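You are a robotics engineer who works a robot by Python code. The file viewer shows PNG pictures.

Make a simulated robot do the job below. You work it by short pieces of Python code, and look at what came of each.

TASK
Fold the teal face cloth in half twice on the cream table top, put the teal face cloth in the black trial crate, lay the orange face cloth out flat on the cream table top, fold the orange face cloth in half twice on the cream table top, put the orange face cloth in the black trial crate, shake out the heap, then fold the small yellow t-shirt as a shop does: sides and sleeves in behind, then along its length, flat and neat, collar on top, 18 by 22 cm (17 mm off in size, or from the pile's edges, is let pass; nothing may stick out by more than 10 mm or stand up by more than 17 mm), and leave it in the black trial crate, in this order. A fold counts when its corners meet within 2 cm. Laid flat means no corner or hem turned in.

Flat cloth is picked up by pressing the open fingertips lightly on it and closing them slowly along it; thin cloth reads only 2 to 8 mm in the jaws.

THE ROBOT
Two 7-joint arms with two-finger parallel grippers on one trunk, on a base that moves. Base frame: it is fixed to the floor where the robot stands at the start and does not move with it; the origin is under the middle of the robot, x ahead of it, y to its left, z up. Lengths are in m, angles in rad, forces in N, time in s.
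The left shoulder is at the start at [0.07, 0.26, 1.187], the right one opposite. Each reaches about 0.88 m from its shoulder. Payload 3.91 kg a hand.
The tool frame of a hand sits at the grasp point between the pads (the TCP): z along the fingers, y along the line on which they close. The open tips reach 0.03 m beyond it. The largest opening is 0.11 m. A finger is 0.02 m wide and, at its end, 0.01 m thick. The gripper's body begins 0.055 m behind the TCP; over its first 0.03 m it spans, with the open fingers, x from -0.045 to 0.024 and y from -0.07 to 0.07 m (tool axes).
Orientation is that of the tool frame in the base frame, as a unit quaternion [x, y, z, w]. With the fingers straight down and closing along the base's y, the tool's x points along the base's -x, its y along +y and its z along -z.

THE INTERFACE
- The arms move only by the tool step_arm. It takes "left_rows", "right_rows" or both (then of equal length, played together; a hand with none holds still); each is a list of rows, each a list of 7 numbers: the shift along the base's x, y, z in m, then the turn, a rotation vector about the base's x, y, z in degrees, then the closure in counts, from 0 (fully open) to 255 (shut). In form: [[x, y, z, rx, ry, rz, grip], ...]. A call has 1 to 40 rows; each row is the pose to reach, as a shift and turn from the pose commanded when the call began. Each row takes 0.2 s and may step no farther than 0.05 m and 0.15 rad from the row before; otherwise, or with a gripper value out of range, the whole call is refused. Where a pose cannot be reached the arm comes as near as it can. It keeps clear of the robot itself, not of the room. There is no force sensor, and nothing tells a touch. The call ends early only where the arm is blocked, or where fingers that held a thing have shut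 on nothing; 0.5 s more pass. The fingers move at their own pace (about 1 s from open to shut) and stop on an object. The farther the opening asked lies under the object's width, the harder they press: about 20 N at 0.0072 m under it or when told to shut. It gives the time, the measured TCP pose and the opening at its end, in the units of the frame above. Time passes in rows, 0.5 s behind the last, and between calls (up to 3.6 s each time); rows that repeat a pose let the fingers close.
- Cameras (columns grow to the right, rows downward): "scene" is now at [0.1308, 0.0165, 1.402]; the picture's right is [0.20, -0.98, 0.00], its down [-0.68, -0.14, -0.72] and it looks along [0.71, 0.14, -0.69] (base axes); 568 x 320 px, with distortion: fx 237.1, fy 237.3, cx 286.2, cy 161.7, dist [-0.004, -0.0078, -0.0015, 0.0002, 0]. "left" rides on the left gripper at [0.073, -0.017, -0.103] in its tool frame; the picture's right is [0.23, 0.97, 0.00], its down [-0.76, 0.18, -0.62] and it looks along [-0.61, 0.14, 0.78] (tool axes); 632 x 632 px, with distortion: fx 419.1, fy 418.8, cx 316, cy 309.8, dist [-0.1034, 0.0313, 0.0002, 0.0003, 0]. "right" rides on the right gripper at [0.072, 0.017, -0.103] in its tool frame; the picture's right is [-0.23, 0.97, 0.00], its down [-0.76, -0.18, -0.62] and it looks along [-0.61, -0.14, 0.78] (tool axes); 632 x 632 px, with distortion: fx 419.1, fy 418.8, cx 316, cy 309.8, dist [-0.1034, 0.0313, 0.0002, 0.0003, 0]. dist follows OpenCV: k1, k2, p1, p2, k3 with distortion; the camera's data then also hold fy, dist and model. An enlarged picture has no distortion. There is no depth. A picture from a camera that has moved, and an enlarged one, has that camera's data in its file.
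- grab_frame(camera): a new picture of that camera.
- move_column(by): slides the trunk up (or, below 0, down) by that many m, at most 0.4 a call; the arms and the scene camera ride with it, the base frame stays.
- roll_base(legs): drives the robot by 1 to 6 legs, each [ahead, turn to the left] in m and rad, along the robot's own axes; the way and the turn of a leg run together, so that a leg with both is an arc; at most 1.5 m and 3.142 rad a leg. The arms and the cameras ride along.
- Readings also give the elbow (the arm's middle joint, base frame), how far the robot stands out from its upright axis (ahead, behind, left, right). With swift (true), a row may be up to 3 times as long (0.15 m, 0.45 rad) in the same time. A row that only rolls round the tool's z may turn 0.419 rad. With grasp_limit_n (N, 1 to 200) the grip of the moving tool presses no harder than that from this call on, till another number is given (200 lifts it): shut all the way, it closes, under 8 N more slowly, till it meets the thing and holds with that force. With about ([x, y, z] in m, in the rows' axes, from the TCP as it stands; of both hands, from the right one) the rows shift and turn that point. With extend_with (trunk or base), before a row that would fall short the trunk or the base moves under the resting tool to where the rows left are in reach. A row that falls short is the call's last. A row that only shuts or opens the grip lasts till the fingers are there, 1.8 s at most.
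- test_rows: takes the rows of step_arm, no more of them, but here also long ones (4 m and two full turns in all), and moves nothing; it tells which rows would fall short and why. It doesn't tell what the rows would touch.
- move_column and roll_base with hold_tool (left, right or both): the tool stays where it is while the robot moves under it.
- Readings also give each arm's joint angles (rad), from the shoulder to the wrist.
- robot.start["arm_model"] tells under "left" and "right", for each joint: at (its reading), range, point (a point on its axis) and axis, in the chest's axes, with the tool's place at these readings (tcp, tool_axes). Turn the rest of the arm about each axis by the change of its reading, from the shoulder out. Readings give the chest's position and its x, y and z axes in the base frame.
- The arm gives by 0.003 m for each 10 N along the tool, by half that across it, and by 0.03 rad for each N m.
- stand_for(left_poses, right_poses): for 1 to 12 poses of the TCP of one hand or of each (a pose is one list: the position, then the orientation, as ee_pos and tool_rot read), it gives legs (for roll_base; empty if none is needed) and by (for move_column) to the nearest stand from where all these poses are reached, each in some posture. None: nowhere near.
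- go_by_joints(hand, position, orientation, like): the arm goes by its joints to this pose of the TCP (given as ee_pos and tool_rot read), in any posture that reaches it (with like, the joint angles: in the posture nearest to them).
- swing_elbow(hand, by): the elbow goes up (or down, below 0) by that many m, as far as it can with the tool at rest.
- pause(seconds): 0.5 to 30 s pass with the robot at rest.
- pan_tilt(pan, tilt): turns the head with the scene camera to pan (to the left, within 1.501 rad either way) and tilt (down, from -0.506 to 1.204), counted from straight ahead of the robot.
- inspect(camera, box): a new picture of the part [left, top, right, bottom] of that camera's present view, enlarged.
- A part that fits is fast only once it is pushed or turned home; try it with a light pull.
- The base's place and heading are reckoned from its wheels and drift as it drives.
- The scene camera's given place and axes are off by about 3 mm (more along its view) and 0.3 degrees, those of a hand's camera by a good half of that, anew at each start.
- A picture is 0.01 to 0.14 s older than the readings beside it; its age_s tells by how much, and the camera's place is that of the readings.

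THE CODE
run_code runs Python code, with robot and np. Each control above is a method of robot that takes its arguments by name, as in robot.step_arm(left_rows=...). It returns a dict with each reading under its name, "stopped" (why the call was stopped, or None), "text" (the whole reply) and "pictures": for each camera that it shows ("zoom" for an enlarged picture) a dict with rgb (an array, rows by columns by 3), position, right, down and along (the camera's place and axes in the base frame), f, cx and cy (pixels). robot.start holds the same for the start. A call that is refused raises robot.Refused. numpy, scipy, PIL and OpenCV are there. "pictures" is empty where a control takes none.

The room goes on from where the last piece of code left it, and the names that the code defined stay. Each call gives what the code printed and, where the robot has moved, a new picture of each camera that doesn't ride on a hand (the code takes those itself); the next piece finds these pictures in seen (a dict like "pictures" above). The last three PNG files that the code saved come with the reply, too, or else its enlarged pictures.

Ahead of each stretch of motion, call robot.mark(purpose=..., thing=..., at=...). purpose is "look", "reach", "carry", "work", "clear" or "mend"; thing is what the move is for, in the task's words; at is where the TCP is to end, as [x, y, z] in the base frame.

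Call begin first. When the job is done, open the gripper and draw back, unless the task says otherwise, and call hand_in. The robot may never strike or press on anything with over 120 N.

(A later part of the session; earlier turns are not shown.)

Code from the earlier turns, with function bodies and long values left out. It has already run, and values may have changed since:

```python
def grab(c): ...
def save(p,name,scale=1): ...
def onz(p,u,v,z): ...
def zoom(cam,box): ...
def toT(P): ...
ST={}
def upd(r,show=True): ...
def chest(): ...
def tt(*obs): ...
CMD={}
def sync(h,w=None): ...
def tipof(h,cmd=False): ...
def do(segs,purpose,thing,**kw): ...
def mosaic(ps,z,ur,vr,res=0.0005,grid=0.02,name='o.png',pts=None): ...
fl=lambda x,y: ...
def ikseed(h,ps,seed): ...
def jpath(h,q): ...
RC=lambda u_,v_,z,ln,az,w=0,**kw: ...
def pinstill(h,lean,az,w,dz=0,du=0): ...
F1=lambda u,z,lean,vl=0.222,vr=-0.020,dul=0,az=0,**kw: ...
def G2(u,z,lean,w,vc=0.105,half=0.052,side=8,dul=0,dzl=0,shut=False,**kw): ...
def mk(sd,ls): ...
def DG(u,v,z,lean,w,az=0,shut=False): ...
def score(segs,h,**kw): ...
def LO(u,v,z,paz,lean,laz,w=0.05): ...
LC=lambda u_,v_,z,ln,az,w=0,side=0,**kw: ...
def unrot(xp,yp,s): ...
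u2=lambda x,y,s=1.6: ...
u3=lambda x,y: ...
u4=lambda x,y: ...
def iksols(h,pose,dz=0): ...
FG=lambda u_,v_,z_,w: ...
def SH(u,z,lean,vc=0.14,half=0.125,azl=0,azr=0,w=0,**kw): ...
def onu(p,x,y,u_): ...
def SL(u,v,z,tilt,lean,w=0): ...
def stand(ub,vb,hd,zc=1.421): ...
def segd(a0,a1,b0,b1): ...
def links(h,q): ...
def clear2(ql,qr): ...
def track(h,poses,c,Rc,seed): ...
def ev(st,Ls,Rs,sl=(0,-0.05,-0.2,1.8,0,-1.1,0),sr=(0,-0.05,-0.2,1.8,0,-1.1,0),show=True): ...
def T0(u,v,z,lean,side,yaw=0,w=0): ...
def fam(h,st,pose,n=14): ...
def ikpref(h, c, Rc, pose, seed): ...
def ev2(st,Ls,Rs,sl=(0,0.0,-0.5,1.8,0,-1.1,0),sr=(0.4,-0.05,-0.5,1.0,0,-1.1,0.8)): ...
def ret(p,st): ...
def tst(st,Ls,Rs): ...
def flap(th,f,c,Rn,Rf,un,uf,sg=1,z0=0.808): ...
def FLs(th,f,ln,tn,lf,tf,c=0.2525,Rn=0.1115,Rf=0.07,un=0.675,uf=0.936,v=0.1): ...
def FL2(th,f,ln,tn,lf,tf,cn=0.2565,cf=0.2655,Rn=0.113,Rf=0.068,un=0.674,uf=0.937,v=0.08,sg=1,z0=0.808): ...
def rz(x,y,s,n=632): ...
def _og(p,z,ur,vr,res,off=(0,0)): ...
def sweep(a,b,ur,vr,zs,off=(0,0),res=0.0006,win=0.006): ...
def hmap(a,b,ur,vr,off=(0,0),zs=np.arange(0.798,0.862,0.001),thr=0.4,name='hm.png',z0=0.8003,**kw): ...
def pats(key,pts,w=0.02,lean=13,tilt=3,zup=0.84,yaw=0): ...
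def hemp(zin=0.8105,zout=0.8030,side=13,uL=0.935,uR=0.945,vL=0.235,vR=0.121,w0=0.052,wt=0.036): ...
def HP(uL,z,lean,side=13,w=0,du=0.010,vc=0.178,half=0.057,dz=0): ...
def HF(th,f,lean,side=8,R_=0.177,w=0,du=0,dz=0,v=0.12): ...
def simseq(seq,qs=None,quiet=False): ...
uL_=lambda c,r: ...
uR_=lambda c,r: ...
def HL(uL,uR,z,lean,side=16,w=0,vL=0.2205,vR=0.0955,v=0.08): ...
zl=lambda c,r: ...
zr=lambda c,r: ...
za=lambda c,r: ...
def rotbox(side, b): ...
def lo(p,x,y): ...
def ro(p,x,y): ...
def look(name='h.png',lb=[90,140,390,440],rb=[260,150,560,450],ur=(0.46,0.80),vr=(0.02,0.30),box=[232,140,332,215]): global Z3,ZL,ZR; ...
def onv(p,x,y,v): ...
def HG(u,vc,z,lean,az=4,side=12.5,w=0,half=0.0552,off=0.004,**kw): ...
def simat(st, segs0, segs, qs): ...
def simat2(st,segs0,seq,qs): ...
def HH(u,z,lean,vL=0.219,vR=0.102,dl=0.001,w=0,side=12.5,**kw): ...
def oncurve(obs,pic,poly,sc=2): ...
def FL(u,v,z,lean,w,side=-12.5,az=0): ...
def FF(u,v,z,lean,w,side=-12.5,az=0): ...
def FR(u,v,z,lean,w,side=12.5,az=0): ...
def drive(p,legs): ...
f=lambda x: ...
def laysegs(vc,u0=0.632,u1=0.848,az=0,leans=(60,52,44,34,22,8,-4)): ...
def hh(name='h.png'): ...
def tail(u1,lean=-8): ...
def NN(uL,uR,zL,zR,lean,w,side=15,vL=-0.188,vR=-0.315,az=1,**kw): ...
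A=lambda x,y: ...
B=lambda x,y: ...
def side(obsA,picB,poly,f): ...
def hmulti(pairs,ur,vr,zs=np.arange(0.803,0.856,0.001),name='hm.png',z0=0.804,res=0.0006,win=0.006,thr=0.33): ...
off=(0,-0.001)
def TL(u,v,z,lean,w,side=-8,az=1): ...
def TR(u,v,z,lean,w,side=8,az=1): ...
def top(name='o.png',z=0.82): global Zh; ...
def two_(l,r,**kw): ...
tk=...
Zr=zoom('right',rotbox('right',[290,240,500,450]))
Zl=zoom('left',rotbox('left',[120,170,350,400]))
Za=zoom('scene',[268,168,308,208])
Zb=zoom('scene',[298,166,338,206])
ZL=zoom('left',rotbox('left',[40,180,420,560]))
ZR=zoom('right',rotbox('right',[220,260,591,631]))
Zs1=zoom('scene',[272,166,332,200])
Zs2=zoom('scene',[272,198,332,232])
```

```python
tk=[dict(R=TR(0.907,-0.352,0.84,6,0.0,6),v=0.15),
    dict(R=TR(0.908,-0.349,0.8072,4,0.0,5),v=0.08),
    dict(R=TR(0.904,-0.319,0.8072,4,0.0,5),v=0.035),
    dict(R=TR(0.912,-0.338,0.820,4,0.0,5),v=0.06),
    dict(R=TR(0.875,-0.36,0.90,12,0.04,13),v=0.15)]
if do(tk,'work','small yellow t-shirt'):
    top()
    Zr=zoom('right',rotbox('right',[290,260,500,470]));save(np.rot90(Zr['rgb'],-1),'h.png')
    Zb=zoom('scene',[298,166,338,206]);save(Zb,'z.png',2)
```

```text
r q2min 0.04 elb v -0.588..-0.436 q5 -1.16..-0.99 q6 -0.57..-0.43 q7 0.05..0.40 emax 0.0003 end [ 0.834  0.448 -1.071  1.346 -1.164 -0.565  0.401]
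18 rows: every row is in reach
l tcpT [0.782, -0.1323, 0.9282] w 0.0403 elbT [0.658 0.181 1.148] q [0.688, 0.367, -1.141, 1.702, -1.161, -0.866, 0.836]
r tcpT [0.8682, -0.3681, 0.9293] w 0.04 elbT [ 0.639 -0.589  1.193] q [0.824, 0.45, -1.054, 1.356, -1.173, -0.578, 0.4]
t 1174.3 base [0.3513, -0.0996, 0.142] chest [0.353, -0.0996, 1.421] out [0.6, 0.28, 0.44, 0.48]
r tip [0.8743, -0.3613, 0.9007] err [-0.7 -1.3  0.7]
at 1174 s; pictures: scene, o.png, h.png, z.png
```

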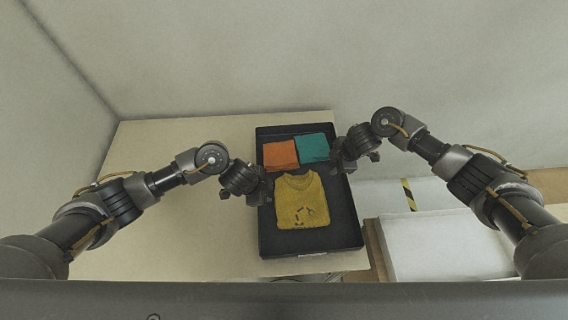

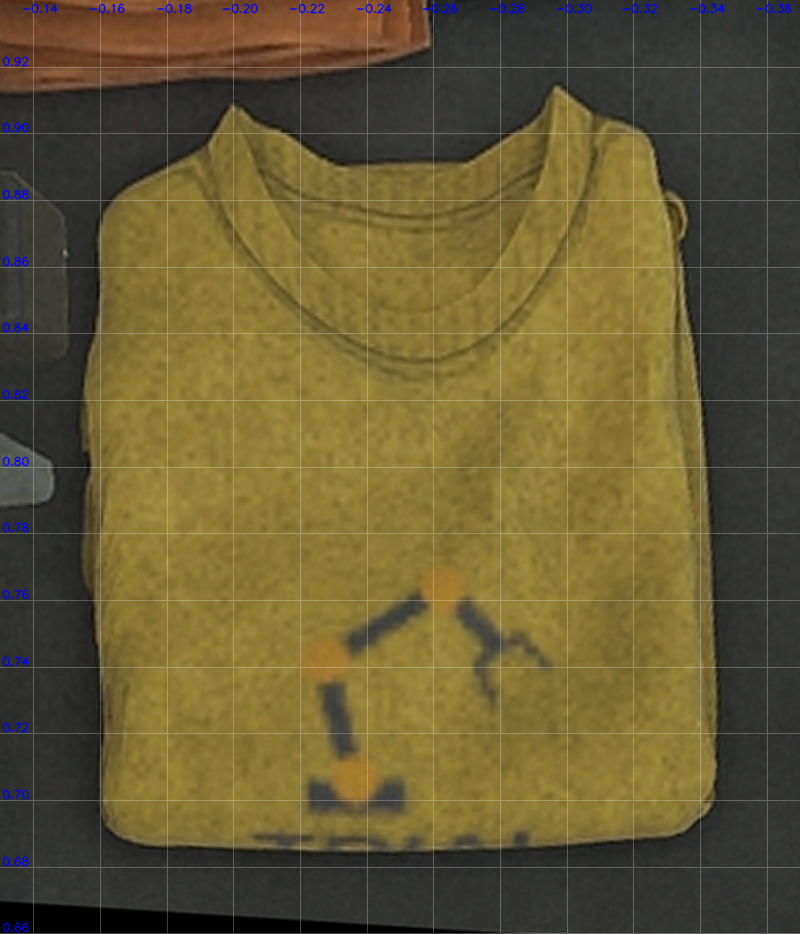

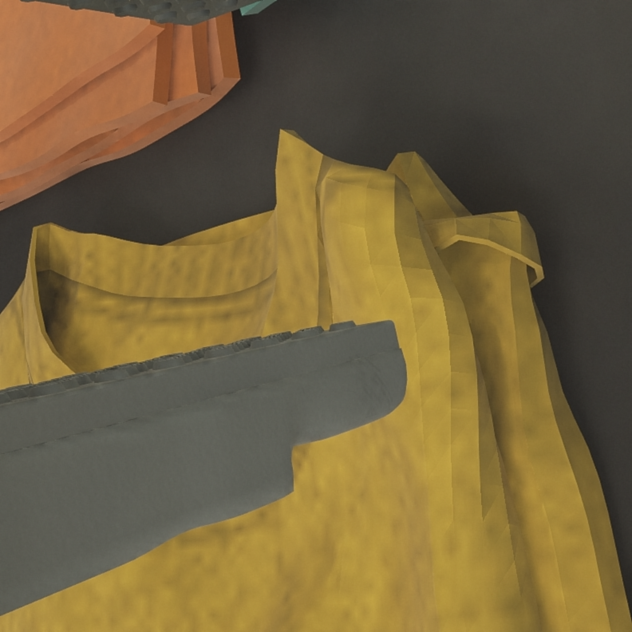

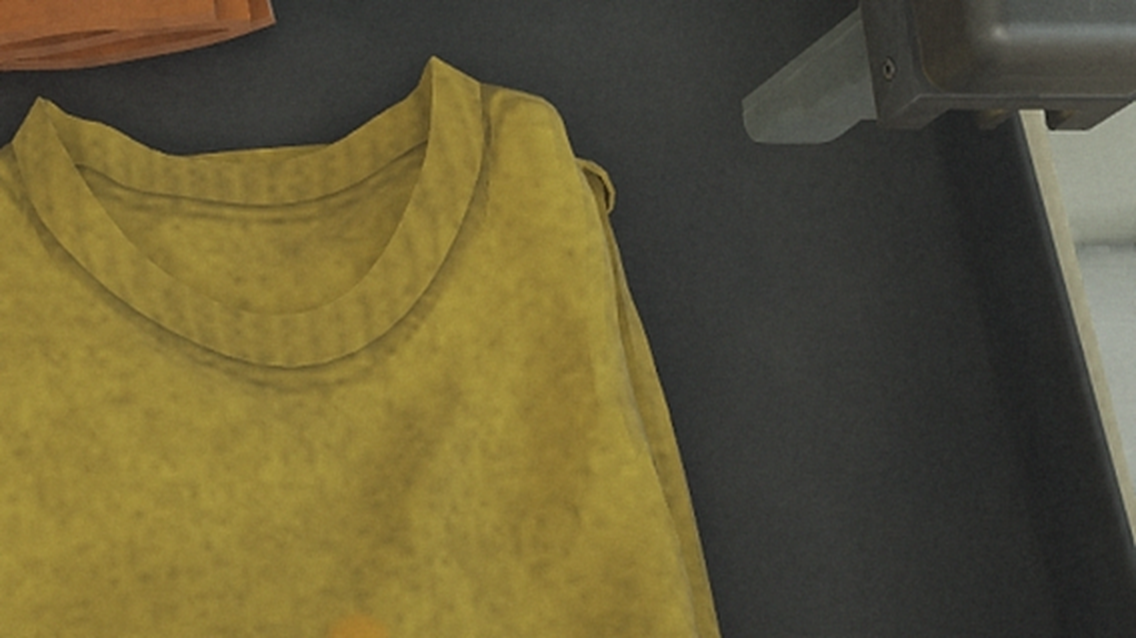

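```python
B2=lambda x,y:(Zb,x/2,y/2)
print('hem corner',[toT(onz(*ro(Zr,412,152),z)).round(4) for z in (0.806,0.812,0.82)])
print('R shoulder',tt(ro(Zr,394,177),B2(552,104)),'R tip',tt(ro(Zr,281,129),B2(433,56)),'base',tt(ro(Zr,324,155),B2(481,83)))
print('wrap',tt(ro(Zr,541,275),B2(613,205)),'L tip',tt(ro(Zr,34,226),B2(40,96)))
ZR=zoom('right',rotbox('right',[230,280,581,631]));Zs1=zoom('scene',[292,166,332,200])
Zm,C=hmulti([(ZR,Zs1,off),(Zr,Zb,off)],(0.80,0.92),(-0.35,-0.24),thr=0.25,zs=np.arange(0.808,0.856,0.001),res=0.0003,win=0.004)
```

```text
hem corner [array([ 0.905, -0.306,  0.806]), array([ 0.903, -0.311,  0.812]), array([ 0.901, -0.317,  0.82 ])]
R shoulder (array([ 0.892, -0.322,  0.832]), array([0.001, 0.001])) R tip (array([ 0.907, -0.295,  0.833]), array([0.001, 0.001])) base (array([ 0.9  , -0.306,  0.832]), array([0.001, 0.001]))
wrap (array([ 0.874, -0.337,  0.812]), array([0., 0.])) L tip (array([ 0.905, -0.2  ,  0.829]), array([0.001, 0.001]))
at 1174 s; pictures: hm.png
```

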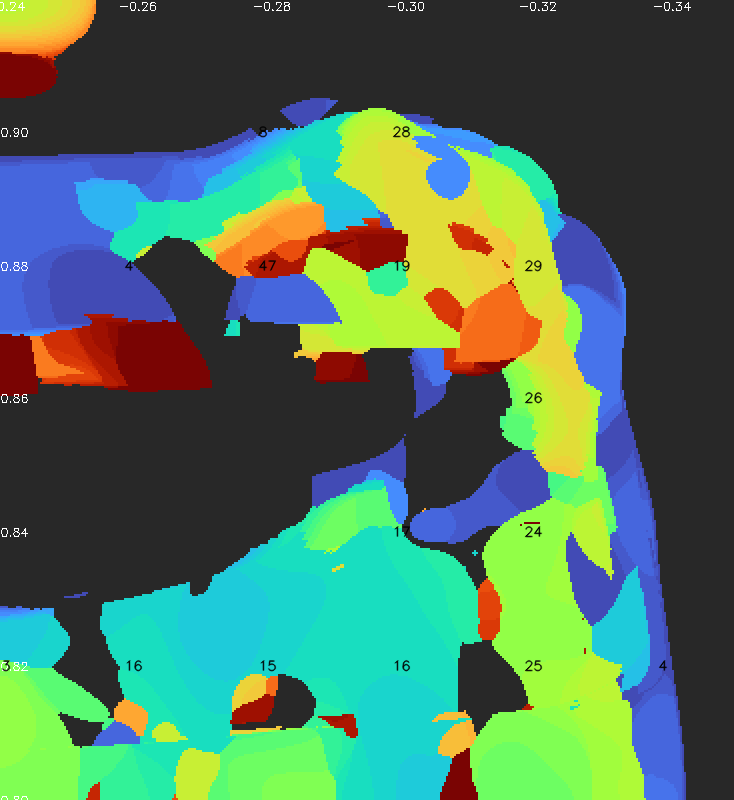

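```python
sg=[dict(L=TL(0.74,-0.07,1.05,45,0.11,-17),R=TR(0.74,-0.39,1.05,45,0.11,15),v=0.2)]
if do(sg,'clear','small yellow t-shirt'):
    Zc=zoom('scene',[245,118,375,265]);save(Zc,'z.png',2)
    Zt=zoom('scene',[255,125,345,178]);save(Zt,'zt.png',2);top()
    print(ST['left_gripper_width'],ST['right_gripper_width'])
```

```text
l q2min -0.12 elb v 0.001..0.219 q5 -1.44..-0.12 q6 -1.55..-0.96 q7 0.90..2.75 emax 0.0066 end [ 1.523  0.297 -2.536  2.443 -0.119 -1.55   1.121]
   r q2min 0.54 elb v -0.717..-0.620 q5 -1.16..-0.67 q6 -1.08..-0.66 q7 0.16..0.55 emax 0.0003 end [ 0.306  0.886 -0.804  2.432 -0.667 -1.084  0.155]
6 rows: left hand would fall short: row 5, 6 (row 5: joint 5 at its end (1 is at the shoulder); short by 0.014 m and 0.052 rad; another posture of the arm reaches the last pose; with extend_with the robot looks for a place from which the rows are in reach)
NOT MOVED
at 1174 s; pictures: scene
```

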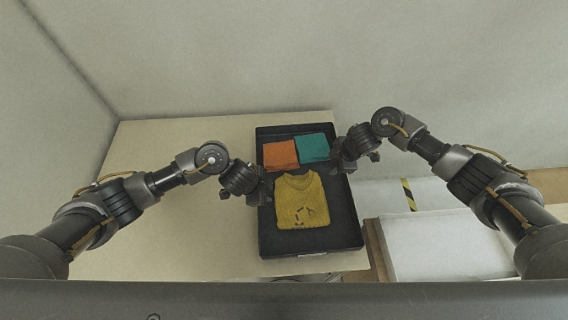

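```python
sg=[dict(L=TL(0.83,-0.13,1.01,14,0.11,-17),R=TR(0.865,-0.365,1.01,14,0.11,14),v=0.15)]
if do(sg,'clear','small yellow t-shirt'):
    hh('hfin.png')
    p=CMD['left'][0]-0.2*chest()[1][:,0]
    robot.mark(purpose='clear',thing='small yellow t-shirt',at=[float(x) for x in p])
    r=upd(robot.roll_base(legs=[[-0.2,0.0]]));sync('left');sync('right')
    S=grab('scene');save(S,'s.png',2)
    print(ST['left_gripper_width'],ST['right_gripper_width'],tipof('left'),tipof('right'))
```

```text
l q2min 0.36 elb v 0.177..0.184 q5 -1.44..-1.28 q6 -0.84..-0.64 q7 0.94..1.24 emax 0.0000 end [ 1.008  0.389 -1.208  1.829 -1.435 -0.644  1.235]
   r q2min 0.47 elb v -0.620..-0.596 q5 -1.44..-1.25 q6 -0.58..-0.51 q7 0.48..0.76 emax 0.0000 end [ 0.972  0.535 -1.03   1.666 -1.436 -0.513  0.756]
4 rows: every row is in reach
l tcpT [0.8215, -0.1216, 1.0382] w 0.11 elbT [0.744 0.191 1.27 ] q [1.122, 0.415, -1.395, 1.852, -1.297, -0.581, 1.288]
r tcpT [0.8574, -0.3731, 1.0387] w 0.1097 elbT [ 0.668 -0.635  1.279] q [1.105, 0.585, -1.274, 1.7, -1.278, -0.422, 0.82]
t 1175.5 base [0.3513, -0.0996, 0.142] chest [0.3528, -0.0997, 1.4207] out [0.62, 0.28, 0.45, 0.52]
l tip [0.8286, -0.1303, 1.0103] err [-1.4 -0.3  0.3]
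r tip [0.8644, -0.3657, 1.0105] err [-0.6 -0.7  0.5]
l tcpT [0.6301, -0.1123, 1.0376] w 0.11 elbT [0.552 0.201 1.27 ] q [1.122, 0.414, -1.393, 1.848, -1.297, -0.581, 1.283]
r tcpT [0.6636, -0.3638, 1.0382] w 0.1097 elbT [ 0.472 -0.625  1.279] q [1.103, 0.585, -1.272, 1.7, -1.278, -0.421, 0.819]
t 1177.8 base [0.1591, -0.1281, 0.135] chest [0.1622, -0.127, 1.4208] out [0.62, 0.28, 0.45, 0.52]
0.11 0.1097 [ 0.637 -0.121  1.01 ] [ 0.671 -0.356  1.01 ]
at 1178 s; pictures: scene, hfin.png, s.png
```

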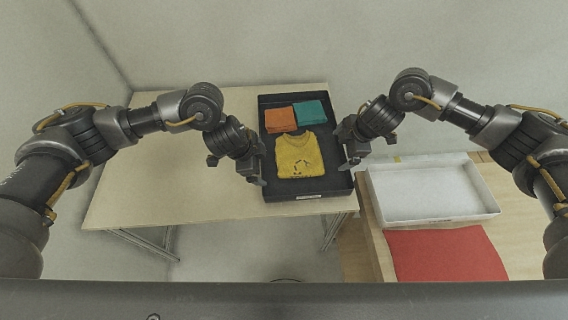

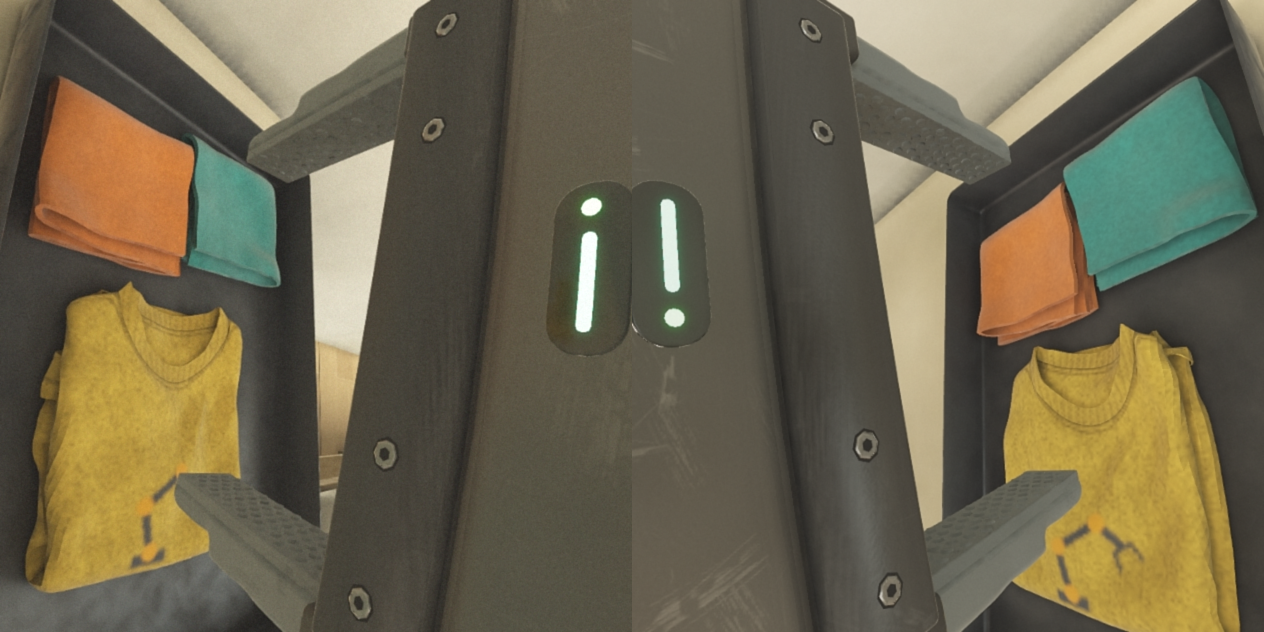

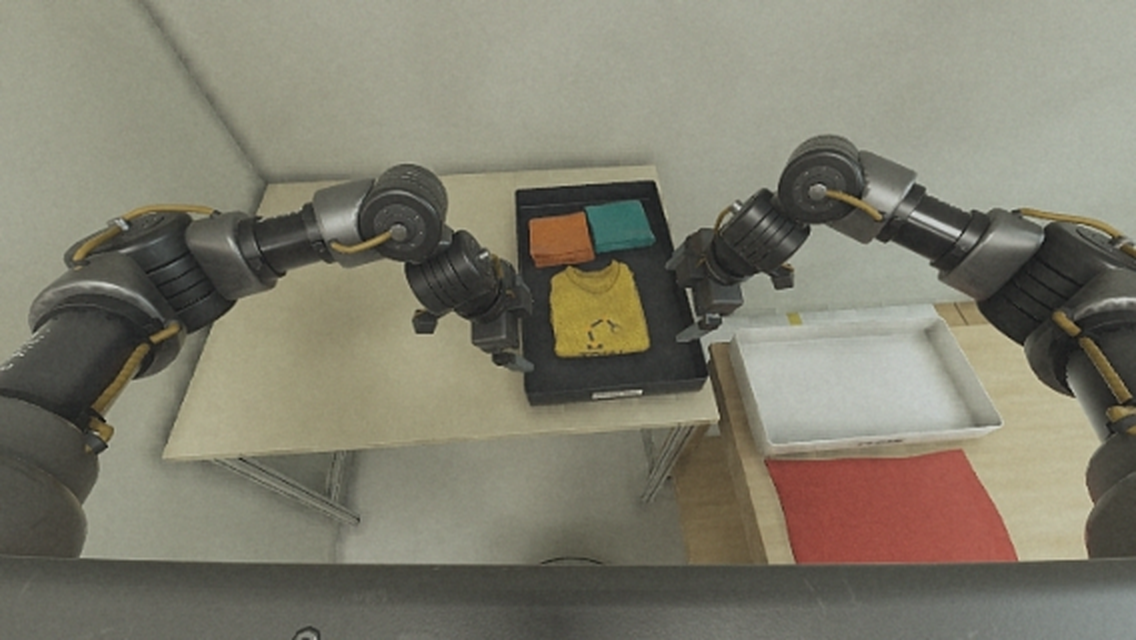

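```python
Zc=zoom('scene',[255,88,350,190]);save(Zc,'z.png',2)
Zt=zoom('scene',[260,96,332,137]);save(Zt,'zt.png',2)
Zh=zoom('scene',[268,126,332,184]);mosaic([Zh],0.82,(0.66,0.94),(-0.37,-0.13),res=0.0004,name='o.png')
```

```text
at 1178 s; pictures: z.png, zt.png, o.png
```

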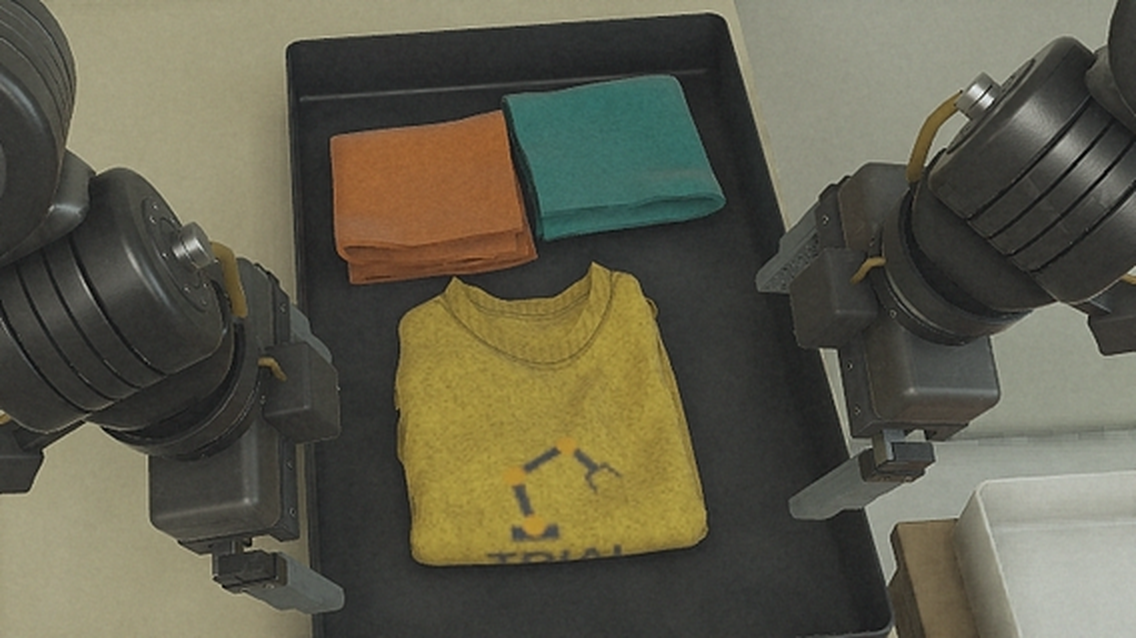

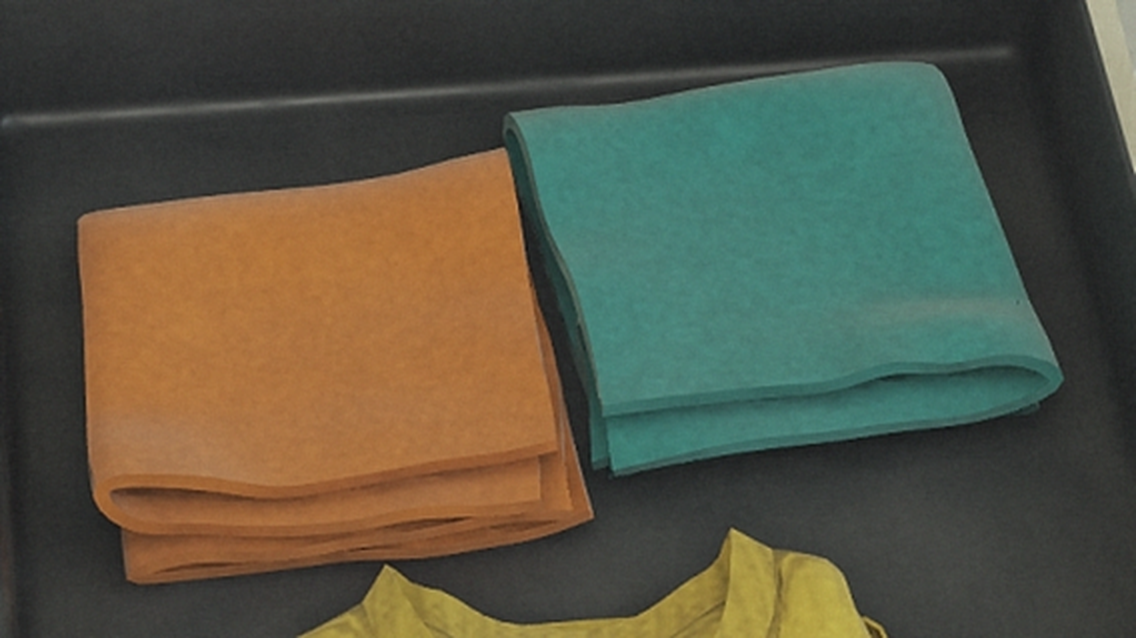

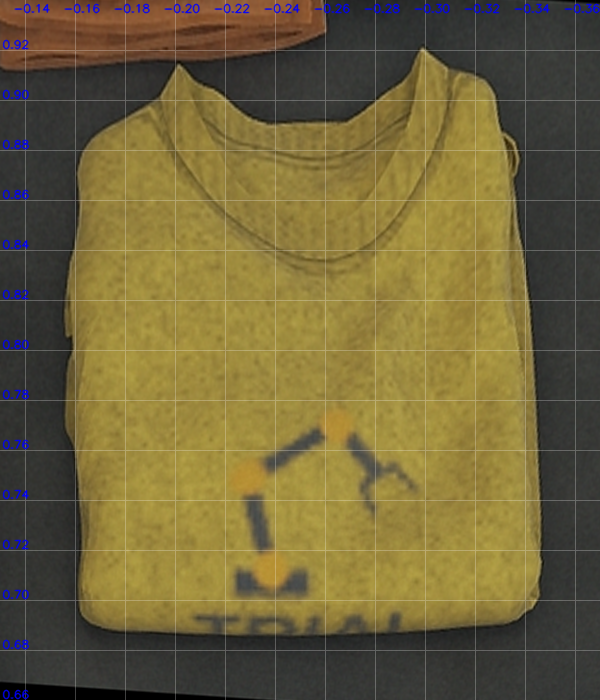

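Request:
hand_in()

```text
Handed in.
```

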